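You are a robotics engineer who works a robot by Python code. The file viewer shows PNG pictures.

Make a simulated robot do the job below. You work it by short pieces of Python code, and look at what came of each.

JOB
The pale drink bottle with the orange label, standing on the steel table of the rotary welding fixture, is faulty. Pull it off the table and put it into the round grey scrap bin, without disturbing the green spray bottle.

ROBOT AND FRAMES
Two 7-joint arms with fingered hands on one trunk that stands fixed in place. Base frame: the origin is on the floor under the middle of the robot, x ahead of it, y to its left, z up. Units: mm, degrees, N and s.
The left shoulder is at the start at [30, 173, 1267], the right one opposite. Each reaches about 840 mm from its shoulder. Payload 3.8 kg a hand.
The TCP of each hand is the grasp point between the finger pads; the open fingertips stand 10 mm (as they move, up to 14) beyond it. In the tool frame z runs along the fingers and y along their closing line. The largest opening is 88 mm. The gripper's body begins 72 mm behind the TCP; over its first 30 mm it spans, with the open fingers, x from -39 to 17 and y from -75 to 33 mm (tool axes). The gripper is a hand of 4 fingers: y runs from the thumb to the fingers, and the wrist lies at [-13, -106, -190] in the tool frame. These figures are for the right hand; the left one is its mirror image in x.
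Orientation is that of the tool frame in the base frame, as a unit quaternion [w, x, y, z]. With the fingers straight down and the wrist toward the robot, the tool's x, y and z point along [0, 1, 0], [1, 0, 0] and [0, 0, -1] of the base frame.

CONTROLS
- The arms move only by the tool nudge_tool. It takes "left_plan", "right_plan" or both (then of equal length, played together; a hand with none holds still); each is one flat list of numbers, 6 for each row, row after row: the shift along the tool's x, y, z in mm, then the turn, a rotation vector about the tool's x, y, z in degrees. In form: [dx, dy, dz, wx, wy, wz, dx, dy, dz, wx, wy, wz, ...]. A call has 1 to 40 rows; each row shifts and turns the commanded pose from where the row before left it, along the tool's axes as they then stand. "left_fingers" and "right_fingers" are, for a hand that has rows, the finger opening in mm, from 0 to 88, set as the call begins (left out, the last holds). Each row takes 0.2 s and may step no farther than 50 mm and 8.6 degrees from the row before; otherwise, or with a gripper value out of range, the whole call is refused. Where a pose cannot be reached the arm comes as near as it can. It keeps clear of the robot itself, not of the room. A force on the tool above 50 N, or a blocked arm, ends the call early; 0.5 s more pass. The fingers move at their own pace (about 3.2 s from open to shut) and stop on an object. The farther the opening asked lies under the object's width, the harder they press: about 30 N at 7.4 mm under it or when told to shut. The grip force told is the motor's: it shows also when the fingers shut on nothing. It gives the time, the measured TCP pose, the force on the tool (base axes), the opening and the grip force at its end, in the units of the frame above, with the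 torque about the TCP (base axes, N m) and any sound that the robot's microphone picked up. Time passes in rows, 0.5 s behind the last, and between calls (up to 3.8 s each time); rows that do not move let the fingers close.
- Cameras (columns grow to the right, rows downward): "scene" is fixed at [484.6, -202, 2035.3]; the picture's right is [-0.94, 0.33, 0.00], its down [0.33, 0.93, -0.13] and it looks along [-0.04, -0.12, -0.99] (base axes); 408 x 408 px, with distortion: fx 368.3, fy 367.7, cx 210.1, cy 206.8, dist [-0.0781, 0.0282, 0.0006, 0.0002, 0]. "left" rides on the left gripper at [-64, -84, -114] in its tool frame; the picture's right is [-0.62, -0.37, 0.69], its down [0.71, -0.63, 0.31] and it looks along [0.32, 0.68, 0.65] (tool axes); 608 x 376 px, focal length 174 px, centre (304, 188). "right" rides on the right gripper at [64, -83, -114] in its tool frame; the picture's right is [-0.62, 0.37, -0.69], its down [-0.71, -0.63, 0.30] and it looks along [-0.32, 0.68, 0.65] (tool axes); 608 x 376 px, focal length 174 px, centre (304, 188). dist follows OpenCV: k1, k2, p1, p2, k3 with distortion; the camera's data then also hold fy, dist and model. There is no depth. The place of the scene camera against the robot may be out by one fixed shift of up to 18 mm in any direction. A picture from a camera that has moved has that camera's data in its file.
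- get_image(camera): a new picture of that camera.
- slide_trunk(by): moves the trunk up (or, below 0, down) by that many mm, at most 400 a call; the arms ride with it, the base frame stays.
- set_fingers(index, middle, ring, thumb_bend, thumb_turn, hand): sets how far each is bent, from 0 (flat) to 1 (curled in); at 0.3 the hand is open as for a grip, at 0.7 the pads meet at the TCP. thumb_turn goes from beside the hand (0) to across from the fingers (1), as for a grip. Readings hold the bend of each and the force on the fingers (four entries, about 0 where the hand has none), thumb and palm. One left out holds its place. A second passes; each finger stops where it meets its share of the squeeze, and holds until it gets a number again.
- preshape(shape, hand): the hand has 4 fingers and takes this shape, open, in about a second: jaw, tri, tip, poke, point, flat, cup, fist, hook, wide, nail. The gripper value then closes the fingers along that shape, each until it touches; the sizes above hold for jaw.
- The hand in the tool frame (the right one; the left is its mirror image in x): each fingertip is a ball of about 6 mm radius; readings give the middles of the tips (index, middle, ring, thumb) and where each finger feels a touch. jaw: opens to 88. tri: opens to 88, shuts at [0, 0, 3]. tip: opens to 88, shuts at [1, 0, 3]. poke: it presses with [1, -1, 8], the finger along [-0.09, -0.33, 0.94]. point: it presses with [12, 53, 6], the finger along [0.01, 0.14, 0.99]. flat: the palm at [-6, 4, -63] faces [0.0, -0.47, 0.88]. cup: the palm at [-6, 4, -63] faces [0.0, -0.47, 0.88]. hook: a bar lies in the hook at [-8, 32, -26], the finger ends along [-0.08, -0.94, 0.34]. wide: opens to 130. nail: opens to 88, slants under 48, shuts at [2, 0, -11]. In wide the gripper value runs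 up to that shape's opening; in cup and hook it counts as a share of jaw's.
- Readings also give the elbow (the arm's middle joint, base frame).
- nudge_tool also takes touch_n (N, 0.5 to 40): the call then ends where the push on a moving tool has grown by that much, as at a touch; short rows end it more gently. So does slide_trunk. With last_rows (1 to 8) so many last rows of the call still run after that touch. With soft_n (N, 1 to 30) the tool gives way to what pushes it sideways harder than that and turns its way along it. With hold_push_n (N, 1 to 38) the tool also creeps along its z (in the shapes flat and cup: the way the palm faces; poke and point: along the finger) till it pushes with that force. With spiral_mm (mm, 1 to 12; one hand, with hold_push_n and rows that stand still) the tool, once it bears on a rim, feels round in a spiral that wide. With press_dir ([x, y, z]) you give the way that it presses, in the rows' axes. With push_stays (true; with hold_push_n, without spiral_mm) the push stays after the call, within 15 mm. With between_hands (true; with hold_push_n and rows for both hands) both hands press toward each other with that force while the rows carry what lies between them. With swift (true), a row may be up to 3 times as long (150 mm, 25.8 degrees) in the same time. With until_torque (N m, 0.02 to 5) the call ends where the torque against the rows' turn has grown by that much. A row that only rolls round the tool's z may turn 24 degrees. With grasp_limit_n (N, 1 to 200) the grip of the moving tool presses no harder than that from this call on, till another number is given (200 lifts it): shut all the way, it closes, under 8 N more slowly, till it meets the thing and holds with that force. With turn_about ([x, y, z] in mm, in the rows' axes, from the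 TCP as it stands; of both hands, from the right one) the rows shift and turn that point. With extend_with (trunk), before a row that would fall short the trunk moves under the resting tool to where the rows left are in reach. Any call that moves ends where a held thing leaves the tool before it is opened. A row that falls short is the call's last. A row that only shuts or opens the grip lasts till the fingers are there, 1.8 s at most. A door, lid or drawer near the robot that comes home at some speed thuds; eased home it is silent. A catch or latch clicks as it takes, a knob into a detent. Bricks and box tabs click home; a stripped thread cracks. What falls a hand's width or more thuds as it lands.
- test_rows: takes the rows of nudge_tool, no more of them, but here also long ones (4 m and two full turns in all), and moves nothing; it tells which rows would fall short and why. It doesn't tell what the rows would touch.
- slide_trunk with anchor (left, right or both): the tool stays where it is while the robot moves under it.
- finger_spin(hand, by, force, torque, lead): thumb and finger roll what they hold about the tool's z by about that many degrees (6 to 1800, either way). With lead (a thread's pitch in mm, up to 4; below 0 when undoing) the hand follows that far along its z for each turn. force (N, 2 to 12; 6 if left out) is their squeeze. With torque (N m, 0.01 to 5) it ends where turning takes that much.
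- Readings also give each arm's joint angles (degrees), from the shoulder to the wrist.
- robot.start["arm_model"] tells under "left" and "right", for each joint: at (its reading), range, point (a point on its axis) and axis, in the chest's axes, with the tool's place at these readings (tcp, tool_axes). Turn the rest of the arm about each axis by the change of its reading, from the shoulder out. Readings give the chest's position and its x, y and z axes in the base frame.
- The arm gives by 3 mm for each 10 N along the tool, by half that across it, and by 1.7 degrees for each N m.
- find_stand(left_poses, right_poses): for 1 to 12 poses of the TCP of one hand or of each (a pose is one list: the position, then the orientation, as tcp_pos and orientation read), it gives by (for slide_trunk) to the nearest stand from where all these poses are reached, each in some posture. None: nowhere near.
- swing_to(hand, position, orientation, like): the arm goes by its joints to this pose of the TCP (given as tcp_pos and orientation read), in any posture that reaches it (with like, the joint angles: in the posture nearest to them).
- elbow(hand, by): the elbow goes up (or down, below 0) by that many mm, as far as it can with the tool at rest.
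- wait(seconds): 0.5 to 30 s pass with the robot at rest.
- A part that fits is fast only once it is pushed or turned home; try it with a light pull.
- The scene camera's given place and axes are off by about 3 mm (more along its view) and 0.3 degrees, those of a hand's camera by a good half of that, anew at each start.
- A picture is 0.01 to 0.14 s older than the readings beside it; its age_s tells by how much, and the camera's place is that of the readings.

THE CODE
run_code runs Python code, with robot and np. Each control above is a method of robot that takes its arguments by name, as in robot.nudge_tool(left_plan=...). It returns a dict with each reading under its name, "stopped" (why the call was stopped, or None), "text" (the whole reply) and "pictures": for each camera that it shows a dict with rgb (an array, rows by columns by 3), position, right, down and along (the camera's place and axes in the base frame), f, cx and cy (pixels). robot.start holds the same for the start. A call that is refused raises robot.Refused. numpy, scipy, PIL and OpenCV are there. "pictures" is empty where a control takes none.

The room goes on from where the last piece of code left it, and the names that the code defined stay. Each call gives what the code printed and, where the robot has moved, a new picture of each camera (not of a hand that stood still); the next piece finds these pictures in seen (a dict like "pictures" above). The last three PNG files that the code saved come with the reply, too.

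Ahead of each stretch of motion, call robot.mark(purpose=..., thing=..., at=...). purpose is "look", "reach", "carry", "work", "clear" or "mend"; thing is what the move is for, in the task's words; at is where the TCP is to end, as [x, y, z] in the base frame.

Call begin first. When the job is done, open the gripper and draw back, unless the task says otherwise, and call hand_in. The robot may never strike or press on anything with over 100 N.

Request:
begin()

```text
The code runs in /workdir/runs/start0.
t: 0.0
left_tcp_pos: [519.4, -22.4, 1369.3]
left_orientation: [-0.001, 0.707, 0.708, 0.0]
left_wrist_force: [0.0, -0.5, -0.2]
left_torque: [0.0, 0.02, -0.01]
left_grip_width: 87.6
left_grip_force: 0.0
left_shape: jaw
left_bend: [0.3, 0.3, 0.3, 0.3, 0.97]
left_finger forces: [0.0, 0.0, 0.0, 0.0, 0.0, 0.0]
left_fingertips: [[-4.8, 48.9, 1.1], [9.3, 49.8, 3.4], [22.3, 50.1, 0.1], [-0.8, -49.4, 0.4]]
left_joint angles: [-35.2, 26.7, 0.3, 81.6, -43.4, 56.7, 48.5]
left_elbow: [174.6, 172.2, 1560.9]
right_tcp_pos: [386.7, -455.2, 1433.2]
right_orientation: [0.0, 0.707, 0.707, 0.001]
right_wrist_force: [-0.5, -0.6, -0.4]
right_torque: [0.01, -0.04, -0.03]
right_grip_width: 87.8
right_grip_force: 0.0
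right_shape: jaw
right_bend: [0.3, 0.3, 0.3, 0.3, 0.97]
right_finger forces: [0.0, 0.1, 0.0, 0.0, 0.0, 0.0]
right_fingertips: [[5.5, 49.0, 2.5], [-8.6, 50.4, 3.0], [-22.9, 49.4, 0.4], [-0.4, -50.3, 0.6]]
right_joint angles: [35.8, -3.5, 3.7, 78.6, 5.8, 63.9, -39.3]
right_elbow: [46.3, -291.9, 1568.7]
trunk travel left (down, up): [-274.0, 316.0]
chest position: [-0.2, -0.1, 1267.2]
chest axes: [[1.0, 0.0, -0.0002], [0.0, 1.0, 0.0001], [0.0002, -0.0001, 1.0]]
at 0 s; pictures: scene, right, left
```

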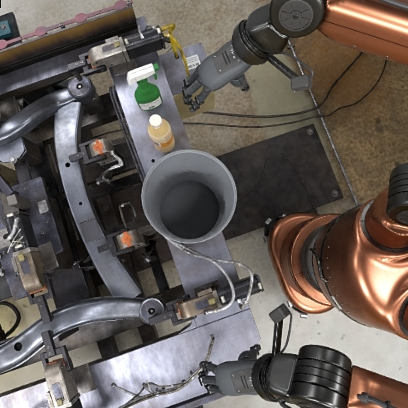

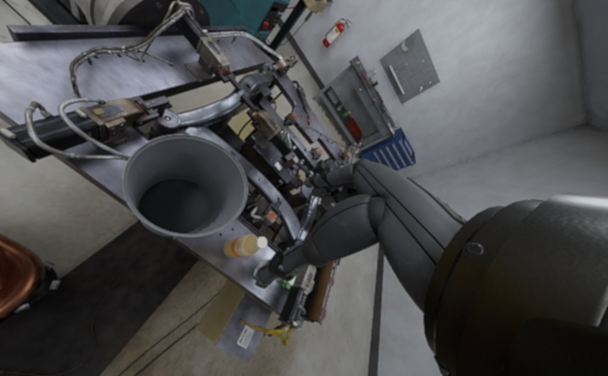

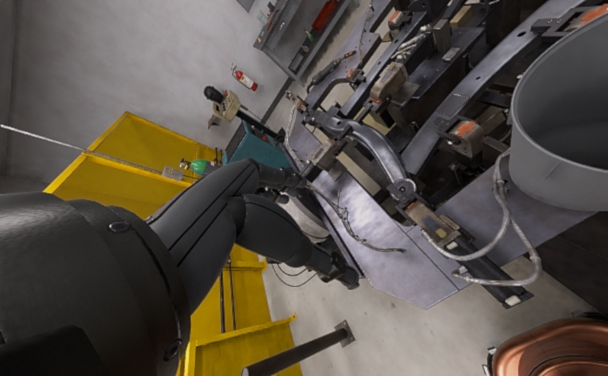

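```python
import cv2, json
from PIL import Image
S=robot.start
print(S.keys())
for k,p in S['pictures'].items():
    print(k,{a:(b if a!='rgb' else b.shape) for a,b in p.items()})
print(json.dumps(S['arm_model'],default=lambda o:o.tolist()))
P0=S['pictures']
def crop(p,box,s,name):
    im=Image.fromarray(p['rgb']).crop(box); im=im.resize((im.width*s,im.height*s),Image.BICUBIC); im.save(name)
crop(P0['scene'],(100,30,260,260),5,'a.png')
crop(P0['right'],(110,120,350,340),5,'b.png')
crop(P0['scene'],(0,0,408,408),3,'c.png')
```

```text
dict_keys(['stopped', 'text', 't', 'left_tcp_pos', 'left_orientation', 'left_wrist_force', 'left_torque', 'left_grip_width', 'left_grip_force', 'left_shape', 'left_bend', 'left_finger forces', 'left_fingertips', 'left_joint angles', 'left_elbow', 'right_tcp_pos', 'right_orientation', 'right_wrist_force', 'right_torque', 'right_grip_width', 'right_grip_force', 'right_shape', 'right_bend', 'right_finger forces', 'right_fingertips', 'right_joint angles', 'right_elbow', 'trunk travel left (down, up)', 'chest position', 'chest axes', 'pictures', 'arm_model'])
scene {'position': array([ 484.6, -202. , 2035.3]), 'right': array([-0.9425,  0.3343,  0.    ]), 'down': array([ 0.3316,  0.9348, -0.1268]), 'along': array([-0.0424, -0.1195, -0.9919]), 'f': 368.3, 'cx': 210.1, 'cy': 206.8, 'fy': 367.7, 'dist': array([-0.0781,  0.0282,  0.0006,  0.0002,  0.    ]), 'model': 'radial', 'age_s': 0.079, 'rgb': (408, 408, 3)}
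right {'position': array([ 304.2, -391.3, 1547.7]), 'right': array([ 0.3693, -0.6208,  0.6915]), 'down': array([-0.6319, -0.7134, -0.303 ]), 'along': array([ 0.6813, -0.3251, -0.6558]), 'f': 173.6, 'cx': 304.0, 'cy': 188.0, 'age_s': 0.036, 'rgb': (376, 608, 3)}
left {'position': array([ 436.7,  -87.2, 1485.1]), 'right': array([-0.3687, -0.6189, -0.6935]), 'down': array([-0.6306,  0.7147, -0.3025]), 'along': array([ 0.6829,  0.3258, -0.6538]), 'f': 173.6, 'cx': 304.0, 'cy': 188.0, 'age_s': 0.024, 'rgb': (376, 608, 3)}
{"left": {"at": [-35.17, 26.69, 0.26, 81.64, -43.4, 56.67, 48.49], "range": [[-129.0, 129.0], [-84.0, 118.0], [-147.0, 147.0], [2.0, 147.0], [-164.0, 164.0], [-115.0, 115.0], [-172.0, 172.0]], "point": [[29.8, 119.3, -148.3], [29.7, 173.6, 0.2], [65.2, 179.7, 90.0], [173.9, 171.3, 290.8], [256.7, 117.3, 314.5], [413.2, -9.2, 293.0], [455.3, -9.1, 237.0]], "axis": [[-0.0002, 0.343, 0.9393], [0.5761, 0.7678, -0.2803], [-0.367, -0.0634, -0.9281], [0.5795, 0.7649, -0.2814], [-0.7733, 0.625, 0.1064], [0.5978, 0.6628, 0.4509], [-0.6015, -0.001, 0.7989]], "slides": [false, false, false, false, false, false, false], "tcp": [519.0, -21.6, 103.1], "tool_axes": [[-0.0008, 1.0, 0.0007], [1.0, 0.0008, -0.0005], [-0.0005, 0.0007, -1.0]]}, "right": {"at": [35.83, -3.55, 3.73, 78.64, 5.76, 63.88, -39.34], "range": [[-129.0, 129.0], [-84.0, 118.0], [-147.0, 147.0], [2.0, 147.0], [-164.0, 164.0], [-115.0, 115.0], [-172.0, 172.0]], "point": [[29.8, -119.1, -148.3], [29.7, -173.3, 0.3], [24.9, -203.1, 92.2], [43.5, -291.1, 302.2], [113.8, -352.4, 342.4], [279.6, -467.7, 355.8], [321.7, -467.8, 299.8]], "axis": [[0.0002, 0.3428, -0.9394], [0.5853, 0.7617, 0.2781], [-0.0504, -0.3081, 0.95], [0.5314, 0.7971, 0.2867], [0.8191, -0.5698, 0.066], [0.5071, 0.7731, 0.3812], [0.6015, -0.0006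, -0.7989]], "slides": [false, false, false, false, false, false, false], "tcp": [385.4, -455.3, 165.9], "tool_axes": [[0.0007, 1.0, -0.0002], [1.0, -0.0007, -0.0004], [-0.0004, -0.0002, -1.0]]}}
at 0 s; pictures: a.png, b.png, c.png
```

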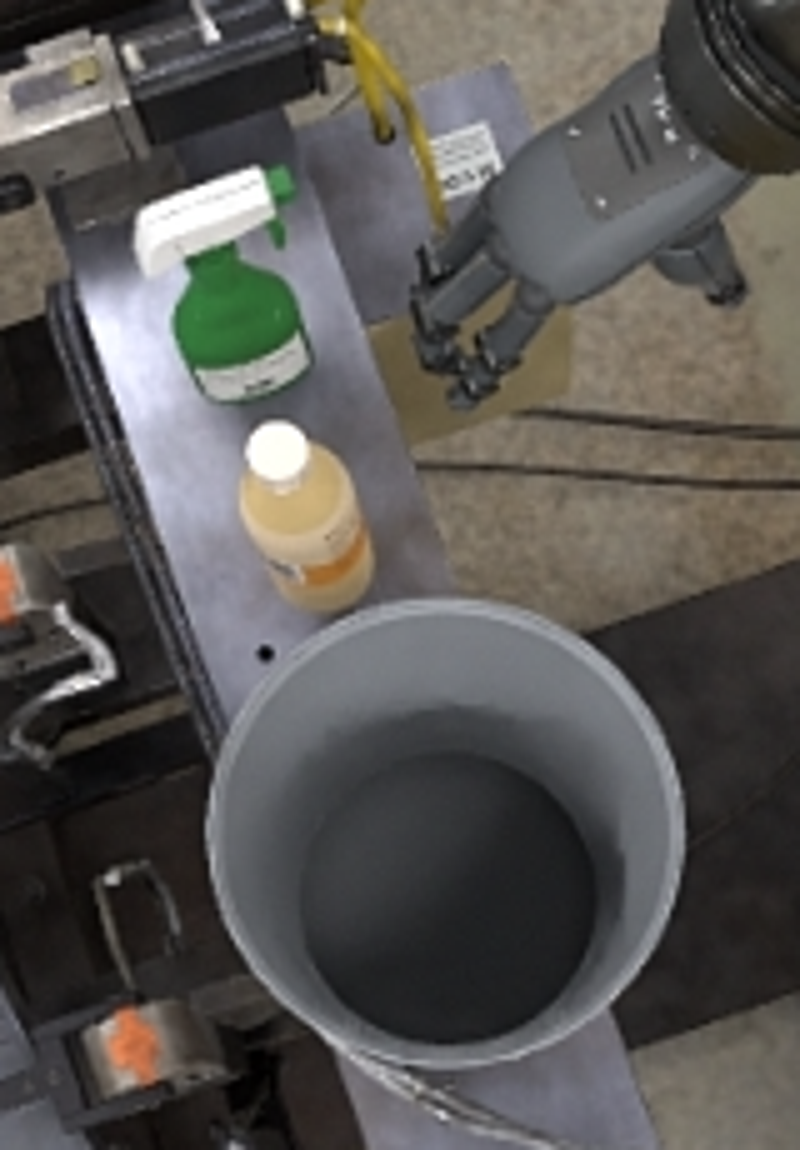

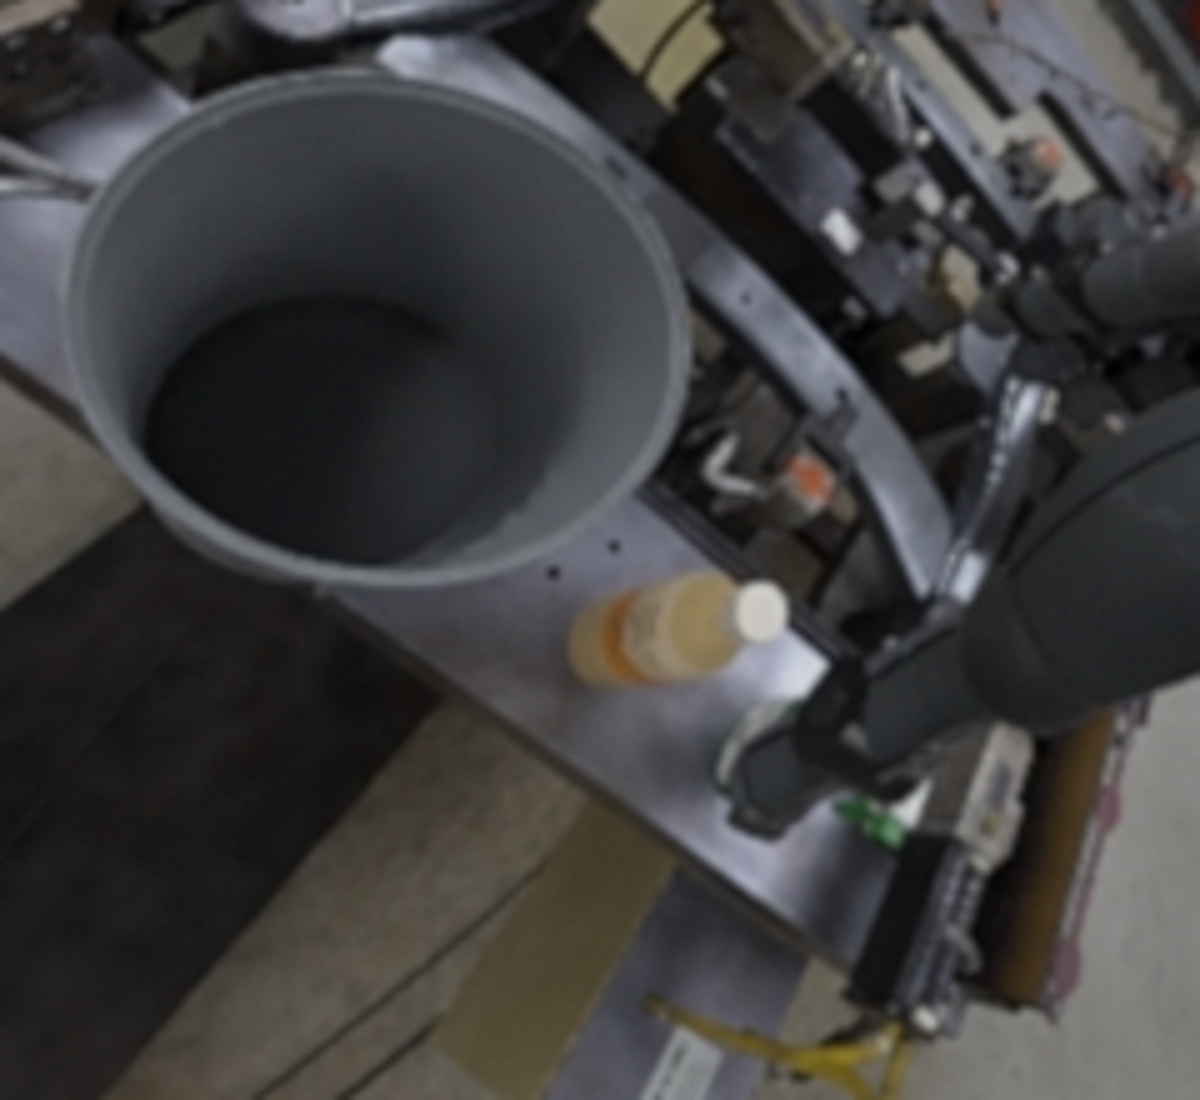

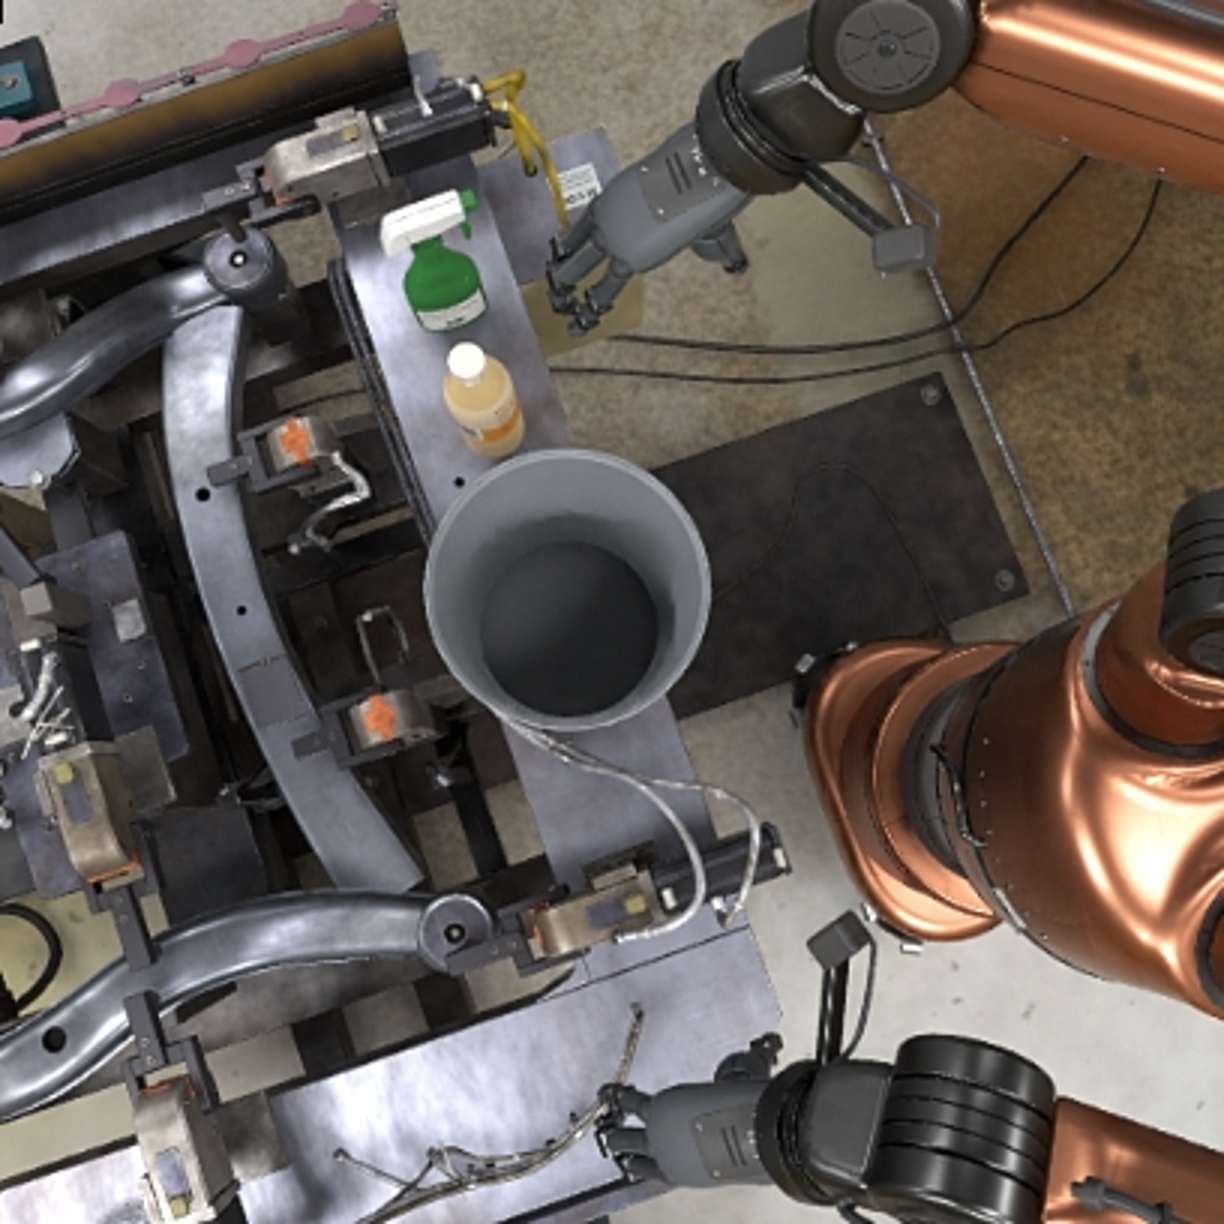

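```python
from scipy.spatial.transform import Rotation as Rot
from scipy.optimize import least_squares
def ray(p,u,v):
    K=np.array([[p['f'],0,p['cx']],[0,p.get('fy',p['f']),p['cy']],[0,0,1.]])
    d=np.array(p['dist'],float) if 'dist' in p else np.zeros(5)
    x,y=cv2.undistortPoints(np.array([[[u,v]]],float),K,d)[0,0]
    r=x*np.array(p['right'])+y*np.array(p['down'])+np.array(p['along'])
    return np.array(p['position'],float), r/np.linalg.norm(r)
def proj(p,X):
    X=np.atleast_2d(X)-np.array(p['position'])
    c=np.stack([X@p['right'],X@p['down'],X@p['along']],1)
    K=np.array([[p['f'],0,p['cx']],[0,p.get('fy',p['f']),p['cy']],[0,0,1.]])
    d=np.array(p['dist'],float) if 'dist' in p else np.zeros(5)
    return cv2.projectPoints(c,np.zeros(3),np.zeros(3),K,d)[0][:,0]
def tri(*rs):
    A=np.zeros((3,3));b=np.zeros(3)
    for o,d in rs:
        M=np.eye(3)-np.outer(d,d);A+=M;b+=M@o
    X=np.linalg.solve(A,b)
    return X,[round(float(np.linalg.norm(np.cross(X-o,d))),1) for o,d in rs]
def onz(r,z):
    o,d=r; return o+d*(z-o[2])/d[2]
sc=P0['scene'];rc=P0['right'];lc=P0['left']
A=lambda x,y:(100+x/5-.5,30+y/5-.5)
B=lambda x,y:(110+x/5-.5,120+y/5-.5)
print('cap',tri(ray(sc,*A(277,450)),ray(rc,*B(762,611))))
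print('hole',tri(ray(sc,*A(265,653)),ray(rc,*B(614,546))))
print('hole alt',tri(ray(sc,*A(265,653)),ray(rc,*B(553,573))))
print('orange',tri(ray(sc,295/3-.5,438/3-.5),ray(rc,*B(806,478))))
print('nozzle',tri(ray(sc,*A(283,185)),ray(rc,*B(885,830))))
print('bin bottom',tri(ray(sc,*A(448,897)),ray(rc,*B(350,440))))
rs=[A(*q) for q in [(207,830),(686,830),(445,598),(445,1067),(280,660),(615,665),(613,1000),(280,1003)]]
rr=[B(*q) for q in [(65,300),(350,68),(692,340),(420,587),(600,160),(160,505),(620,510),(150,135)]]
def res(v):
    out=[]
    for p,l in((sc,rs),(rc,rr)):
        for q in l:
            X=onz(ray(p,*q),v[2]); out.append(np.hypot(X[0]-v[0],X[1]-v[1])-v[3])
    return out
s=least_squares(res,[500,-340,1200,110]);print(s.x,np.round(s.fun,1))
crop(sc,(135,105,185,165),16,'a.png')
crop(rc,(215,222,280,272),16,'b.png')
crop(lc,(420,0,608,330),4,'c.png')
```

```text
cap (array([ 504.93315354, -591.50870288, 1083.08012683]), [0.0, 0.0])
hole (array([ 560.26523919, -550.29059094,  866.83598208]), [0.3, 0.3])
hole alt (array([ 561.23908802, -567.69822757,  751.45360242]), [17.7, 17.7])
orange (array([ 711.75118141, -647.94031911,  883.97326684]), [4.3, 4.3])
nozzle (array([ 454.16059074, -737.17209597, 1082.33286446]), [1.1, 1.1])
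bin bottom (array([ 502.7141336 , -364.0975911 ,  857.58756004]), [4.7, 4.7])
[ 488.31868629 -358.90256992 1134.70315042  118.51389088] [-2.7  3.4 -3.1  1.9 -2.1  0.2  3.8 -0.2 -4.  -1.   2.5  0.9  2.4 -0.3
  2.2 -3.9]
at 0 s; pictures: a.png, b.png, c.png
```

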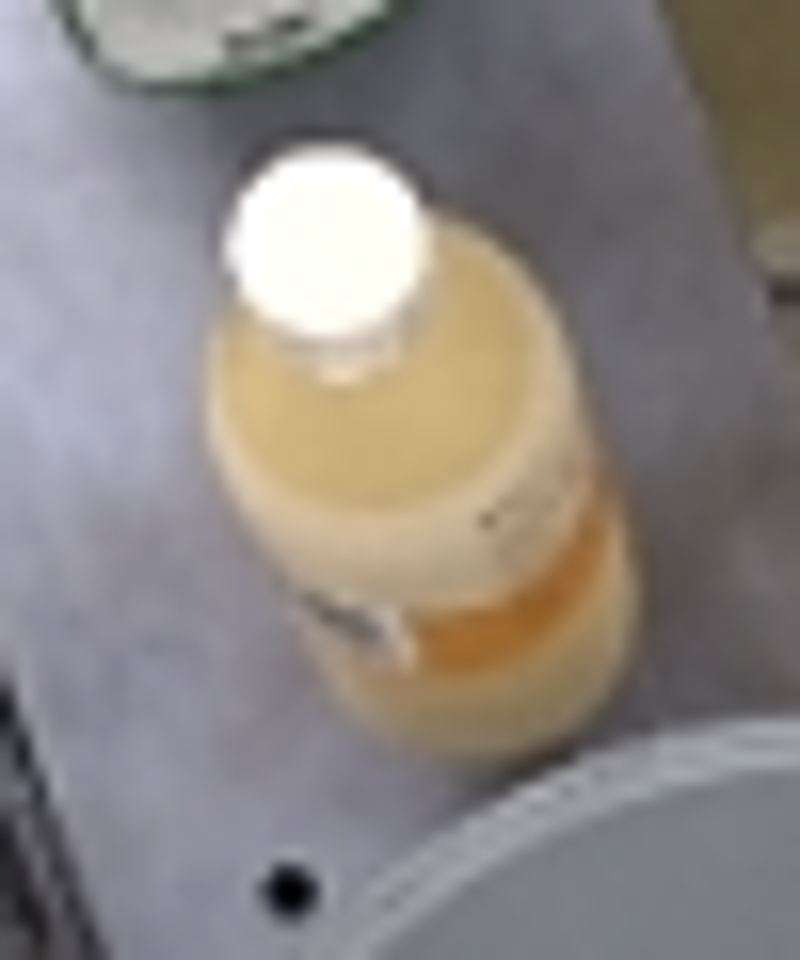

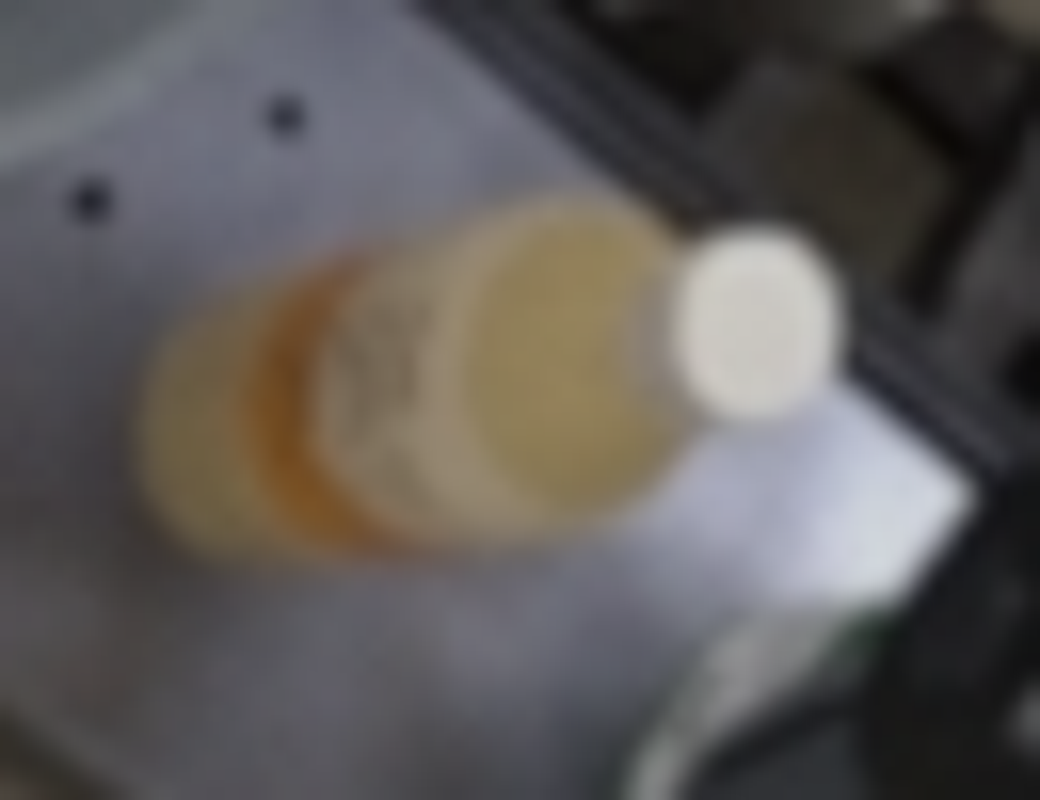

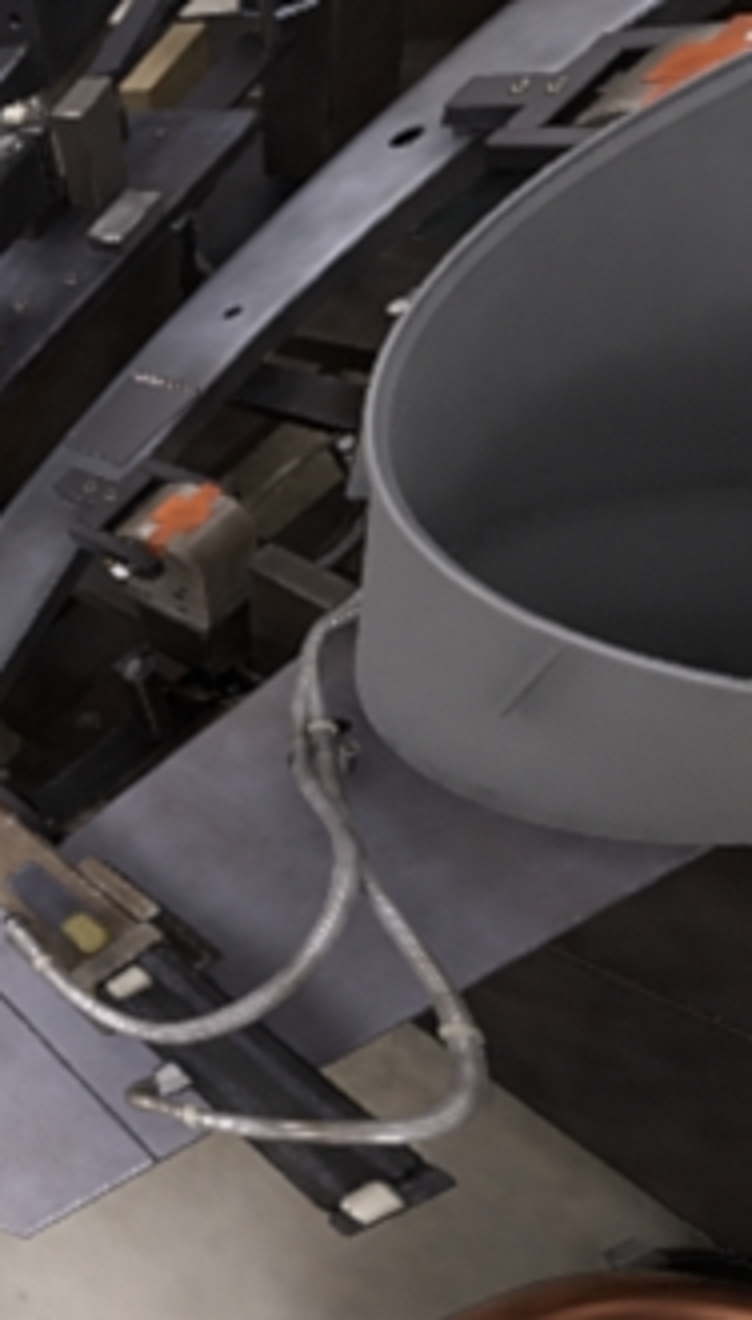

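```python
C3=lambda x,y:(x/3-.5,y/3-.5)
L=lambda x,y:(420+x/4-.5,y/4-.5)
rl=[L(*q) for q in [(363,430),(378,490),(450,585),(560,644),(700,686),(400,320),(500,205),(620,125),(740,57)]]
feat=[[(0,C3(202,494)),(2,L(406,135))],
      [(0,C3(241,610)),(2,L(233,313)),(1,B(745,298))],
      [(0,C3(377,716)),(2,L(185,515))],
      [(0,(135+290/16-.5,105+890/16-.5)),(1,(215+285/16-.5,222+115/16-.5))],
      [(0,(135+325/16-.5,105+238/16-.5)),(1,(215+763/16-.5,222+324/16-.5))],
      [(0,C3(295,438)),(1,B(806,478))],
      [(0,C3(636,905)),(2,L(85,932))],
      [(0,C3(779,858)),(2,L(368,1202))]]
def res(v,show=False):
    s2=dict(sc); s2['position']=sc['position']+v[4:7]
    cams=[s2,rc,lc]; out=[]
    for p,l in zip(cams,(rs,rr,rl)):
        for q in l:
            X=onz(ray(p,*q),v[2]); out.append(np.hypot(X[0]-v[0],X[1]-v[1])-v[3])
    for f in feat:
        R_=[ray(cams[i],*q) for i,q in f]
        X,e=tri(*R_)
        if show: print(X.round(1),e)
        for o,d in R_: out+=list(np.cross(X-o,d))
    out+=list(v[4:7]/5)
    return out
s=least_squares(res,[490,-358,1135,118,0,0,0]);print(s.x.round(1),np.round(s.fun[:25],1));_=res(s.x,True)
shift=s.x[4:7]
sc2=dict(sc);sc2['position']=sc['position']+shift
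def Rq(q): return Rot.from_quat([q[1],q[2],q[3],q[0]]).as_matrix()
def qR(R):
    q=Rot.from_matrix(R).as_quat(); return [float(q[3]),float(q[0]),float(q[1]),float(q[2])]
im=cv2.resize(sc['rgb'],None,fx=4,fy=4,interpolation=cv2.INTER_CUBIC)
for h in('left','right'):
    T=np.array(S[h+'_fingertips'])@Rq(S[h+'_orientation']).T+S[h+'_tcp_pos']
    T=np.vstack([T,P0[h]['position']])
    for cam,c in((sc,(255,0,0)),(sc2,(0,255,0))):
        for u in proj(cam,T): cv2.circle(im,tuple(((u+.5)*4).astype(int)),3,c,-1)
Image.fromarray(im[100:600,600:1400]).resize((1600,1000)).save('a.png')
Image.fromarray(im[1150:,700:1300]).resize((1200,964)).save('b.png')
```

```text
[ 490.  -359.6 1131.2  118.7    2.9   -3.3   -9.4] [-2.   0.8 -2.9 -0.2 -1.1 -1.2  0.9 -0.8 -2.5  0.7  2.6  1.2  3.3  0.7
  2.  -2.1 -1.5 -2.   0.8  1.8  2.4 -1.3  1.  -0.6 -0.1]
[ 837.7 -641.7  845.6] [0.2, 0.2]
[ 832.9 -500.9  844.8] [1.8, 0.6, 2.0]
[ 721.3 -340.1  875. ] [1.0, 1.0]
[ 562.5 -551.9  861.5] [0.6, 0.6]
[ 507.8 -594.3 1077.3] [0.5, 0.5]
[ 713.3 -648.8  881.4] [4.1, 4.1]
[528.3 -79.1 976.4] [0.6, 0.6]
[384.6 -72.2 950.9] [0.3, 0.3]
at 0 s; pictures: a.png, b.png
```

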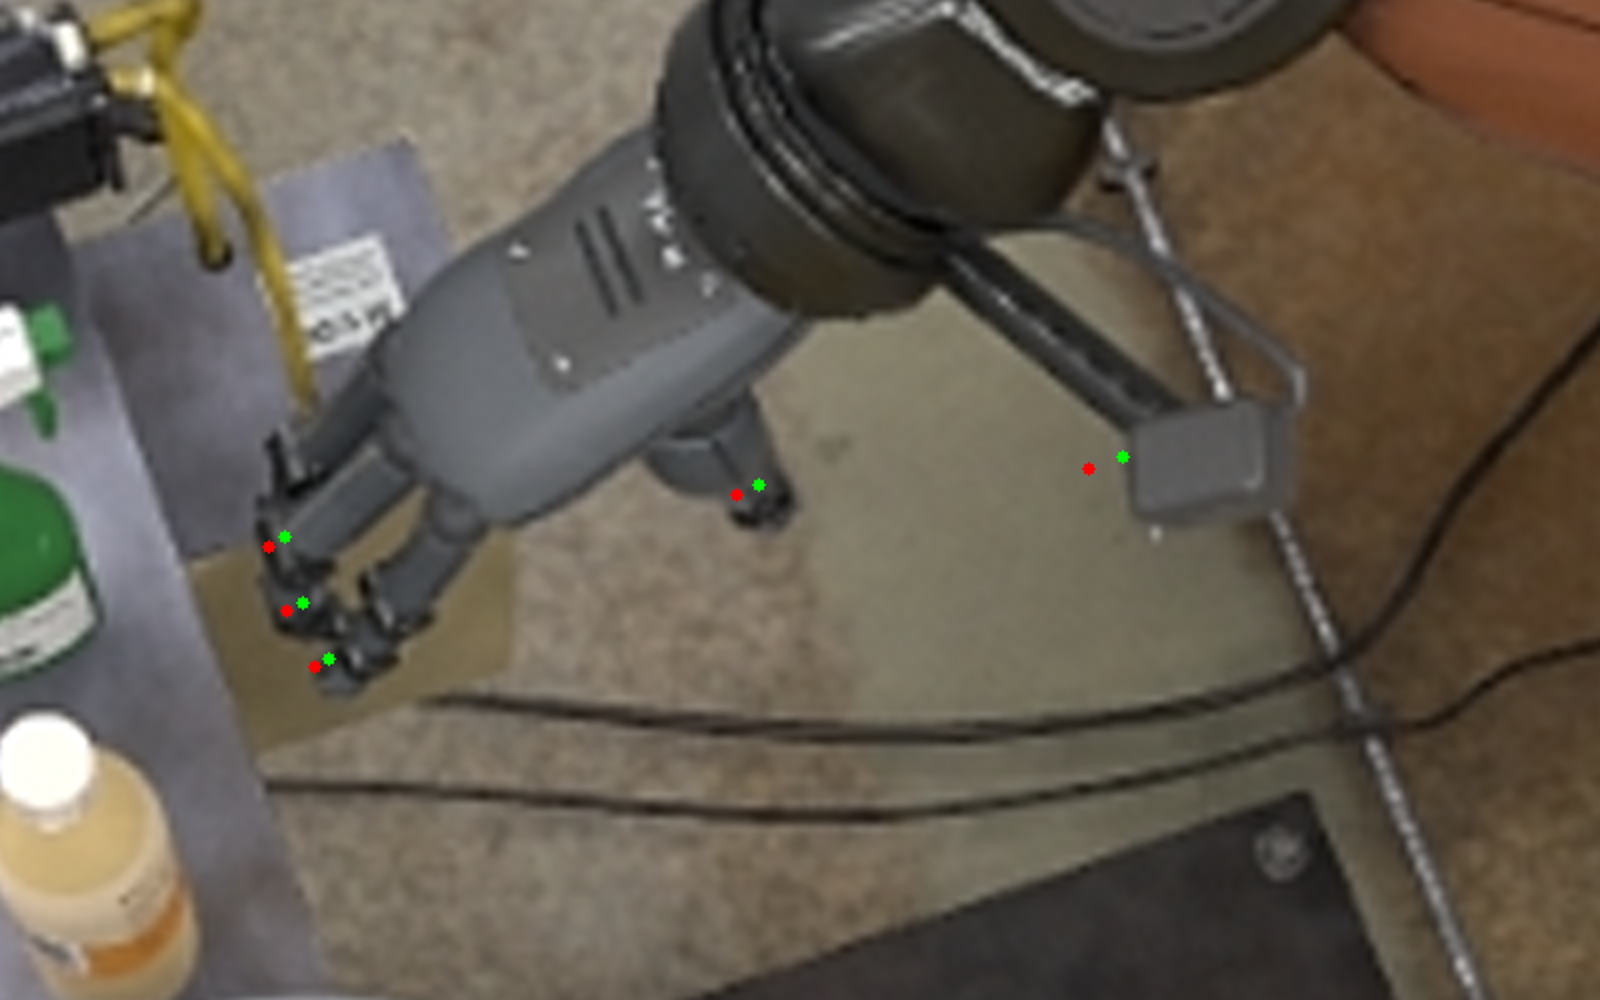

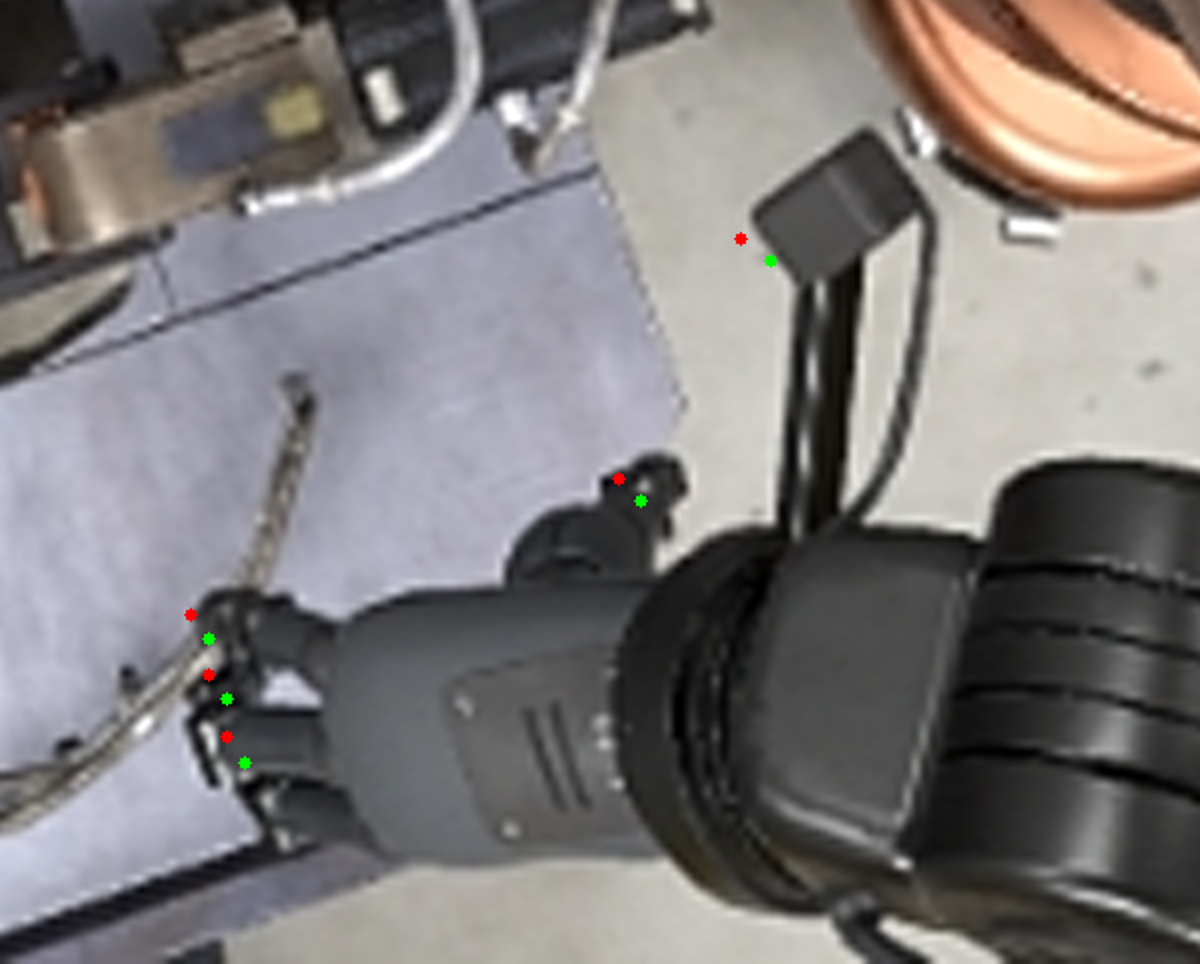

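```python
def circ(c,z,r,n=60):
    a=np.linspace(0,2*np.pi,n); return np.stack([c[0]+r*np.cos(a),c[1]+r*np.sin(a),np.full(n,z)],1)
def overlay(p,box,s,curves,name):
    im=np.array(Image.fromarray(p['rgb']).crop(box).resize(((box[2]-box[0])*s,(box[3]-box[1])*s),Image.BICUBIC))
    for C in curves:
        u=((proj(p,C)+.5-np.array(box[:2]))*s).astype(np.int32)
        if len(u)==1: cv2.circle(im,tuple(int(k) for k in u[0]),4,(0,255,0),-1)
        else: cv2.polylines(im,[u],False,(255,0,0),1,cv2.LINE_AA)
    Image.fromarray(im).save(name)
cb=(507.8,-594.3)
cur=[circ(cb,1077,15),circ(cb,1062,15),circ(cb,1010,32),circ(cb,862,32)]
overlay(sc2,(135,105,185,165),16,cur,'a.png');overlay(rc,(215,222,280,272),16,cur,'b.png')
R0=Rq(S['right_orientation']);p0=np.array(S['right_tcp_pos'])
W=[p0,[508,-594,1140],[508,-594,1066],[508,-594,1375],[492,-361,1375],[492,-361,1070]]
rows=[]
for a,b in zip(W[:-1],W[1:]): rows+=list(R0.T@(np.array(b)-a))+[0,0,0]
print(robot.test_rows(right_plan=[float(x) for x in rows])['text'])
```

```text
right hand would fall short: row 3 (row 3: the arm is stretched; short by 49.0 mm and 0.0 degrees; another posture of the arm reaches the last pose; with extend_with the robot looks for a place from which the rows are in reach)
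right fingertips at the last pose, as now bent (base frame): [[539.0, -357.0, 1067.0], [540.0, -371.0, 1066.0], [540.0, -385.0, 1069.0], [440.0, -362.0, 1068.0]]
at 0 s; pictures: scene, a.png, b.png
```

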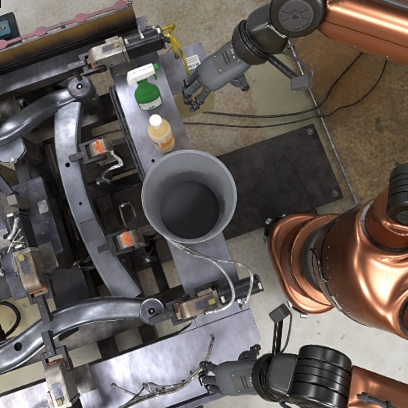

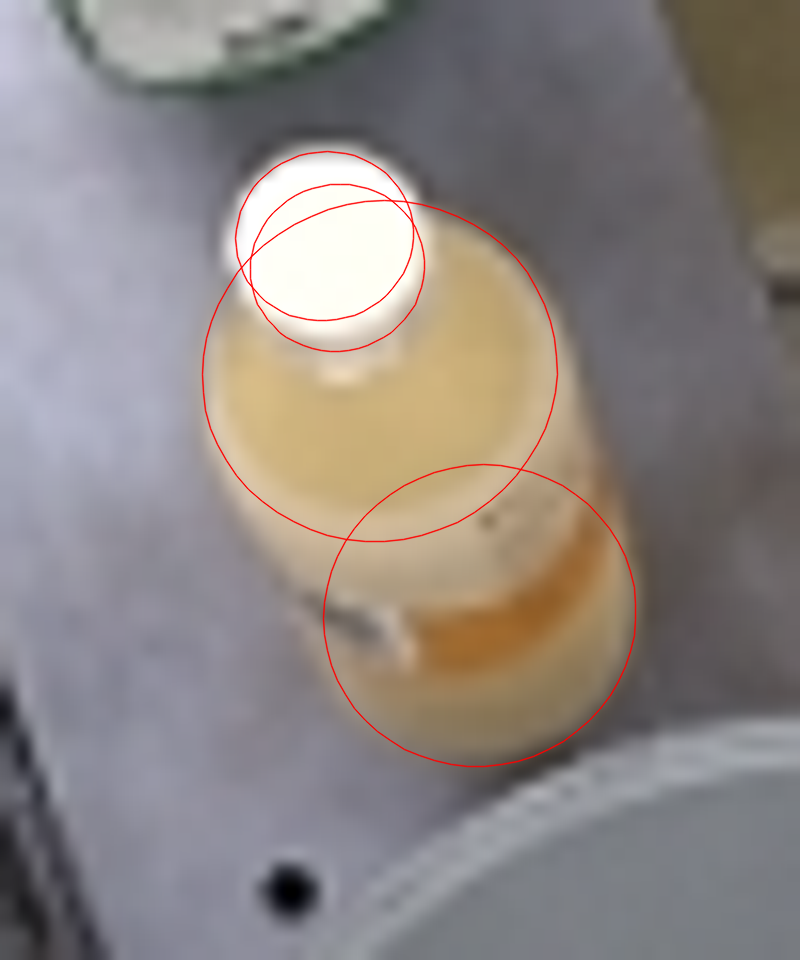

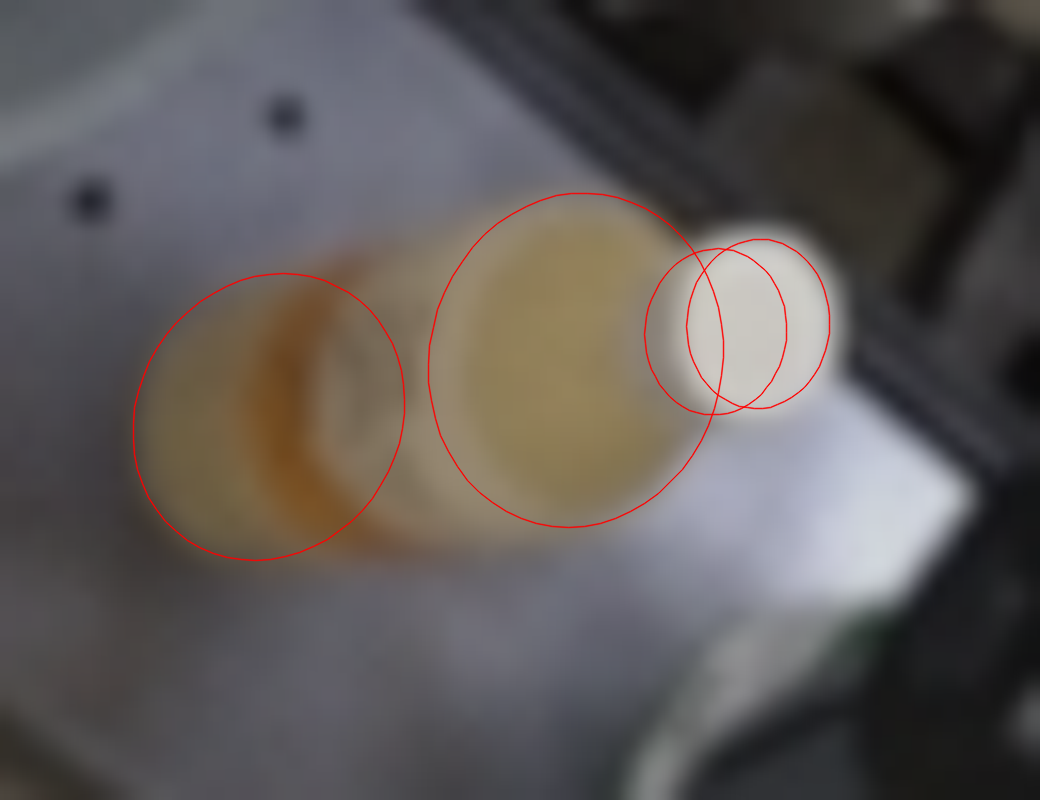

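```python
from scipy.interpolate import CubicSpline, BSpline
Rdown=np.array([[0,1,0],[1,0,0],[0,0,-1.]])
def Ryaw(a): return Rot.from_euler('z',a,degrees=True).as_matrix()@Rdown
def rows_from(p,R,poses):
    out=[]
    for q,Q in poses:
        q=np.array(q,float)
        out+=list(R.T@(q-p))+list(np.degrees(Rot.from_matrix(R.T@Q).as_rotvec()))
        p,R=q,Q
    return [float(x) for x in out]
for yaw in(-25,-35,-45):
    Q=Ryaw(yaw)
    W=[[508,-594,1140],[508,-594,1066],[508,-594,1200],[495,-585,1300],[485,-560,1365],[485,-500,1378],[492,-361,1365],[492,-361,1070]]
    print(yaw,robot.test_rows(right_plan=rows_from(p0,R0,[(w,Q) for w in W]))['text'])
```

```text
-25 every row is in reach
right fingertips at the last pose, as now bent (base frame): [[537.0, -378.0, 1067.0], [532.0, -391.0, 1066.0], [526.0, -404.0, 1069.0], [445.0, -341.0, 1068.0]]
-35 every row is in reach
right fingertips at the last pose, as now bent (base frame): [[533.0, -386.0, 1067.0], [526.0, -398.0, 1066.0], [518.0, -409.0, 1069.0], [449.0, -333.0, 1068.0]]
-45 every row is in reach
right fingertips at the last pose, as now bent (base frame): [[529.0, -393.0, 1067.0], [519.0, -404.0, 1066.0], [509.0, -414.0, 1069.0], [455.0, -327.0, 1068.0]]
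at 0 s; pictures: scene
```

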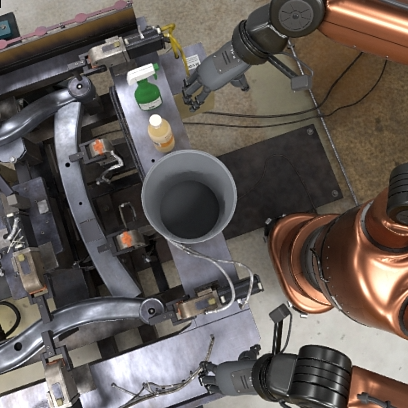

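```python
from math import comb
def bez(ctrl,n=400):
    c=np.array(ctrl,float);k=len(c)-1;t=np.linspace(0,1,n)[:,None]
    return sum(comb(k,i)*t**i*(1-t)**(k-i)*c[i] for i in range(k+1))
def timed(path,Ra,Rb,n,ramp=3):
    s=np.r_[0,np.cumsum(np.linalg.norm(np.diff(path,axis=0),axis=1))]
    v=np.array([min(1,(i+.7)/ramp,(n-i-.3)/ramp) for i in range(n)]);u=np.cumsum(v)/v.sum()
    rv=Rot.from_matrix(Ra.T@Rb).as_rotvec()
    return [(np.array([np.interp(x*s[-1],s,path[:,j]) for j in range(3)]),Ra@Rot.from_rotvec(rv*x).as_matrix()) for x in u]
def show(r):
    print('stopped',r['stopped'],'t',r['t'])
    print('\n'.join(l for l in r['text'].split('\n') if not l.startswith('left_')))
Q=Ryaw(-30)
pre=np.array([508,-594,1112.])
robot.mark(purpose='reach',thing='pale drink bottle with the orange label',at=[508,-594,1068])
r=robot.preshape(shape='tri',hand='right')
poses=timed(bez([p0,[460,-545,1370],[508,-594,1260],pre]),R0,Q,13)
r=robot.nudge_tool(right_plan=rows_from(p0,R0,poses),right_fingers=60);show(r)
cmd=poses[-1]
```

```text
stopped None t 4.0
t: 4.0
right_tcp_pos: [505.9, -594.2, 1111.8]
right_orientation: [0.001, 0.866, 0.5, -0.004]
right_wrist_force: [-0.4, 0.4, 0.6]
right_torque: [0.0, -0.02, 0.0]
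right_grip_width: 60.0
right_grip_force: 0.1
right_shape: tri
right_bend: [0.42, 0.43, 0.95, 0.44, 0.99]
right_finger forces: [0.1, 0.0, 0.0, 0.0, 0.1, 0.1]
right_fingertips: [[7.1, 36.4, 4.1], [-7.1, 35.5, 3.2], [-20.7, -6.5, -46.0], [0.3, -36.6, 1.8]]
right_joint angles: [36.7, 36.7, -8.8, 74.9, 2.4, 19.1, -19.4]
right_elbow: [205.4, -385.3, 1442.8]
right joints allow a turn about the tool's z of: [90.0, -60.0]
trunk travel left (down, up): [-274.0, 316.0]
chest position: [-0.2, -0.2, 1267.2]
chest axes: [[1.0, 0.0, -0.0002], [0.0, 1.0, 0.0002], [0.0002, -0.0002, 1.0]]
at 4 s; pictures: scene, right
```

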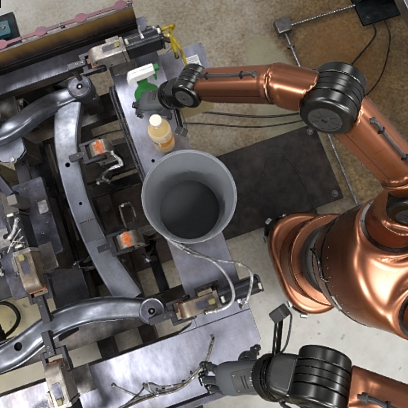

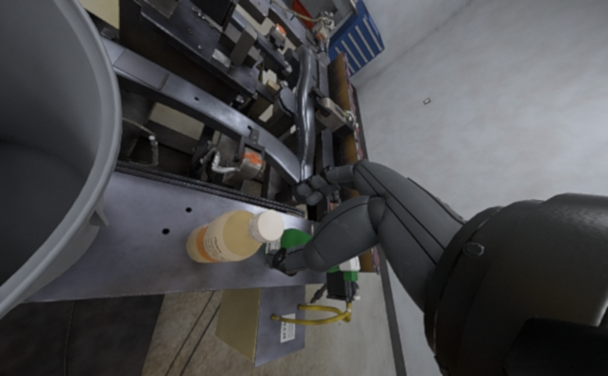

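```python
r1=seen['right'];s1=dict(seen['scene']);s1['position']=s1['position']+shift
print({a:b for a,b in r1.items() if a!='rgb'})
T=np.array(r['right_fingertips'])@Rq(r['right_orientation']).T+r['right_tcp_pos']
overlay(r1,(150,165,340,290),7,cur+[t[None] for t in T]+[np.array([[562.5,-551.9,861.5]])],'a.png')
crop(r1,(230,195,300,260),16,'b.png')
```

```text
{'position': array([ 468.5, -496.1, 1225.9]), 'right': array([ 0.0129, -0.7168,  0.6972]), 'down': array([-0.9048, -0.3053, -0.2972]), 'along': array([ 0.4258, -0.627 , -0.6524]), 'f': 173.6, 'cx': 304.0, 'cy': 188.0, 'age_s': 0.027}
at 4 s; pictures: a.png, b.png
```

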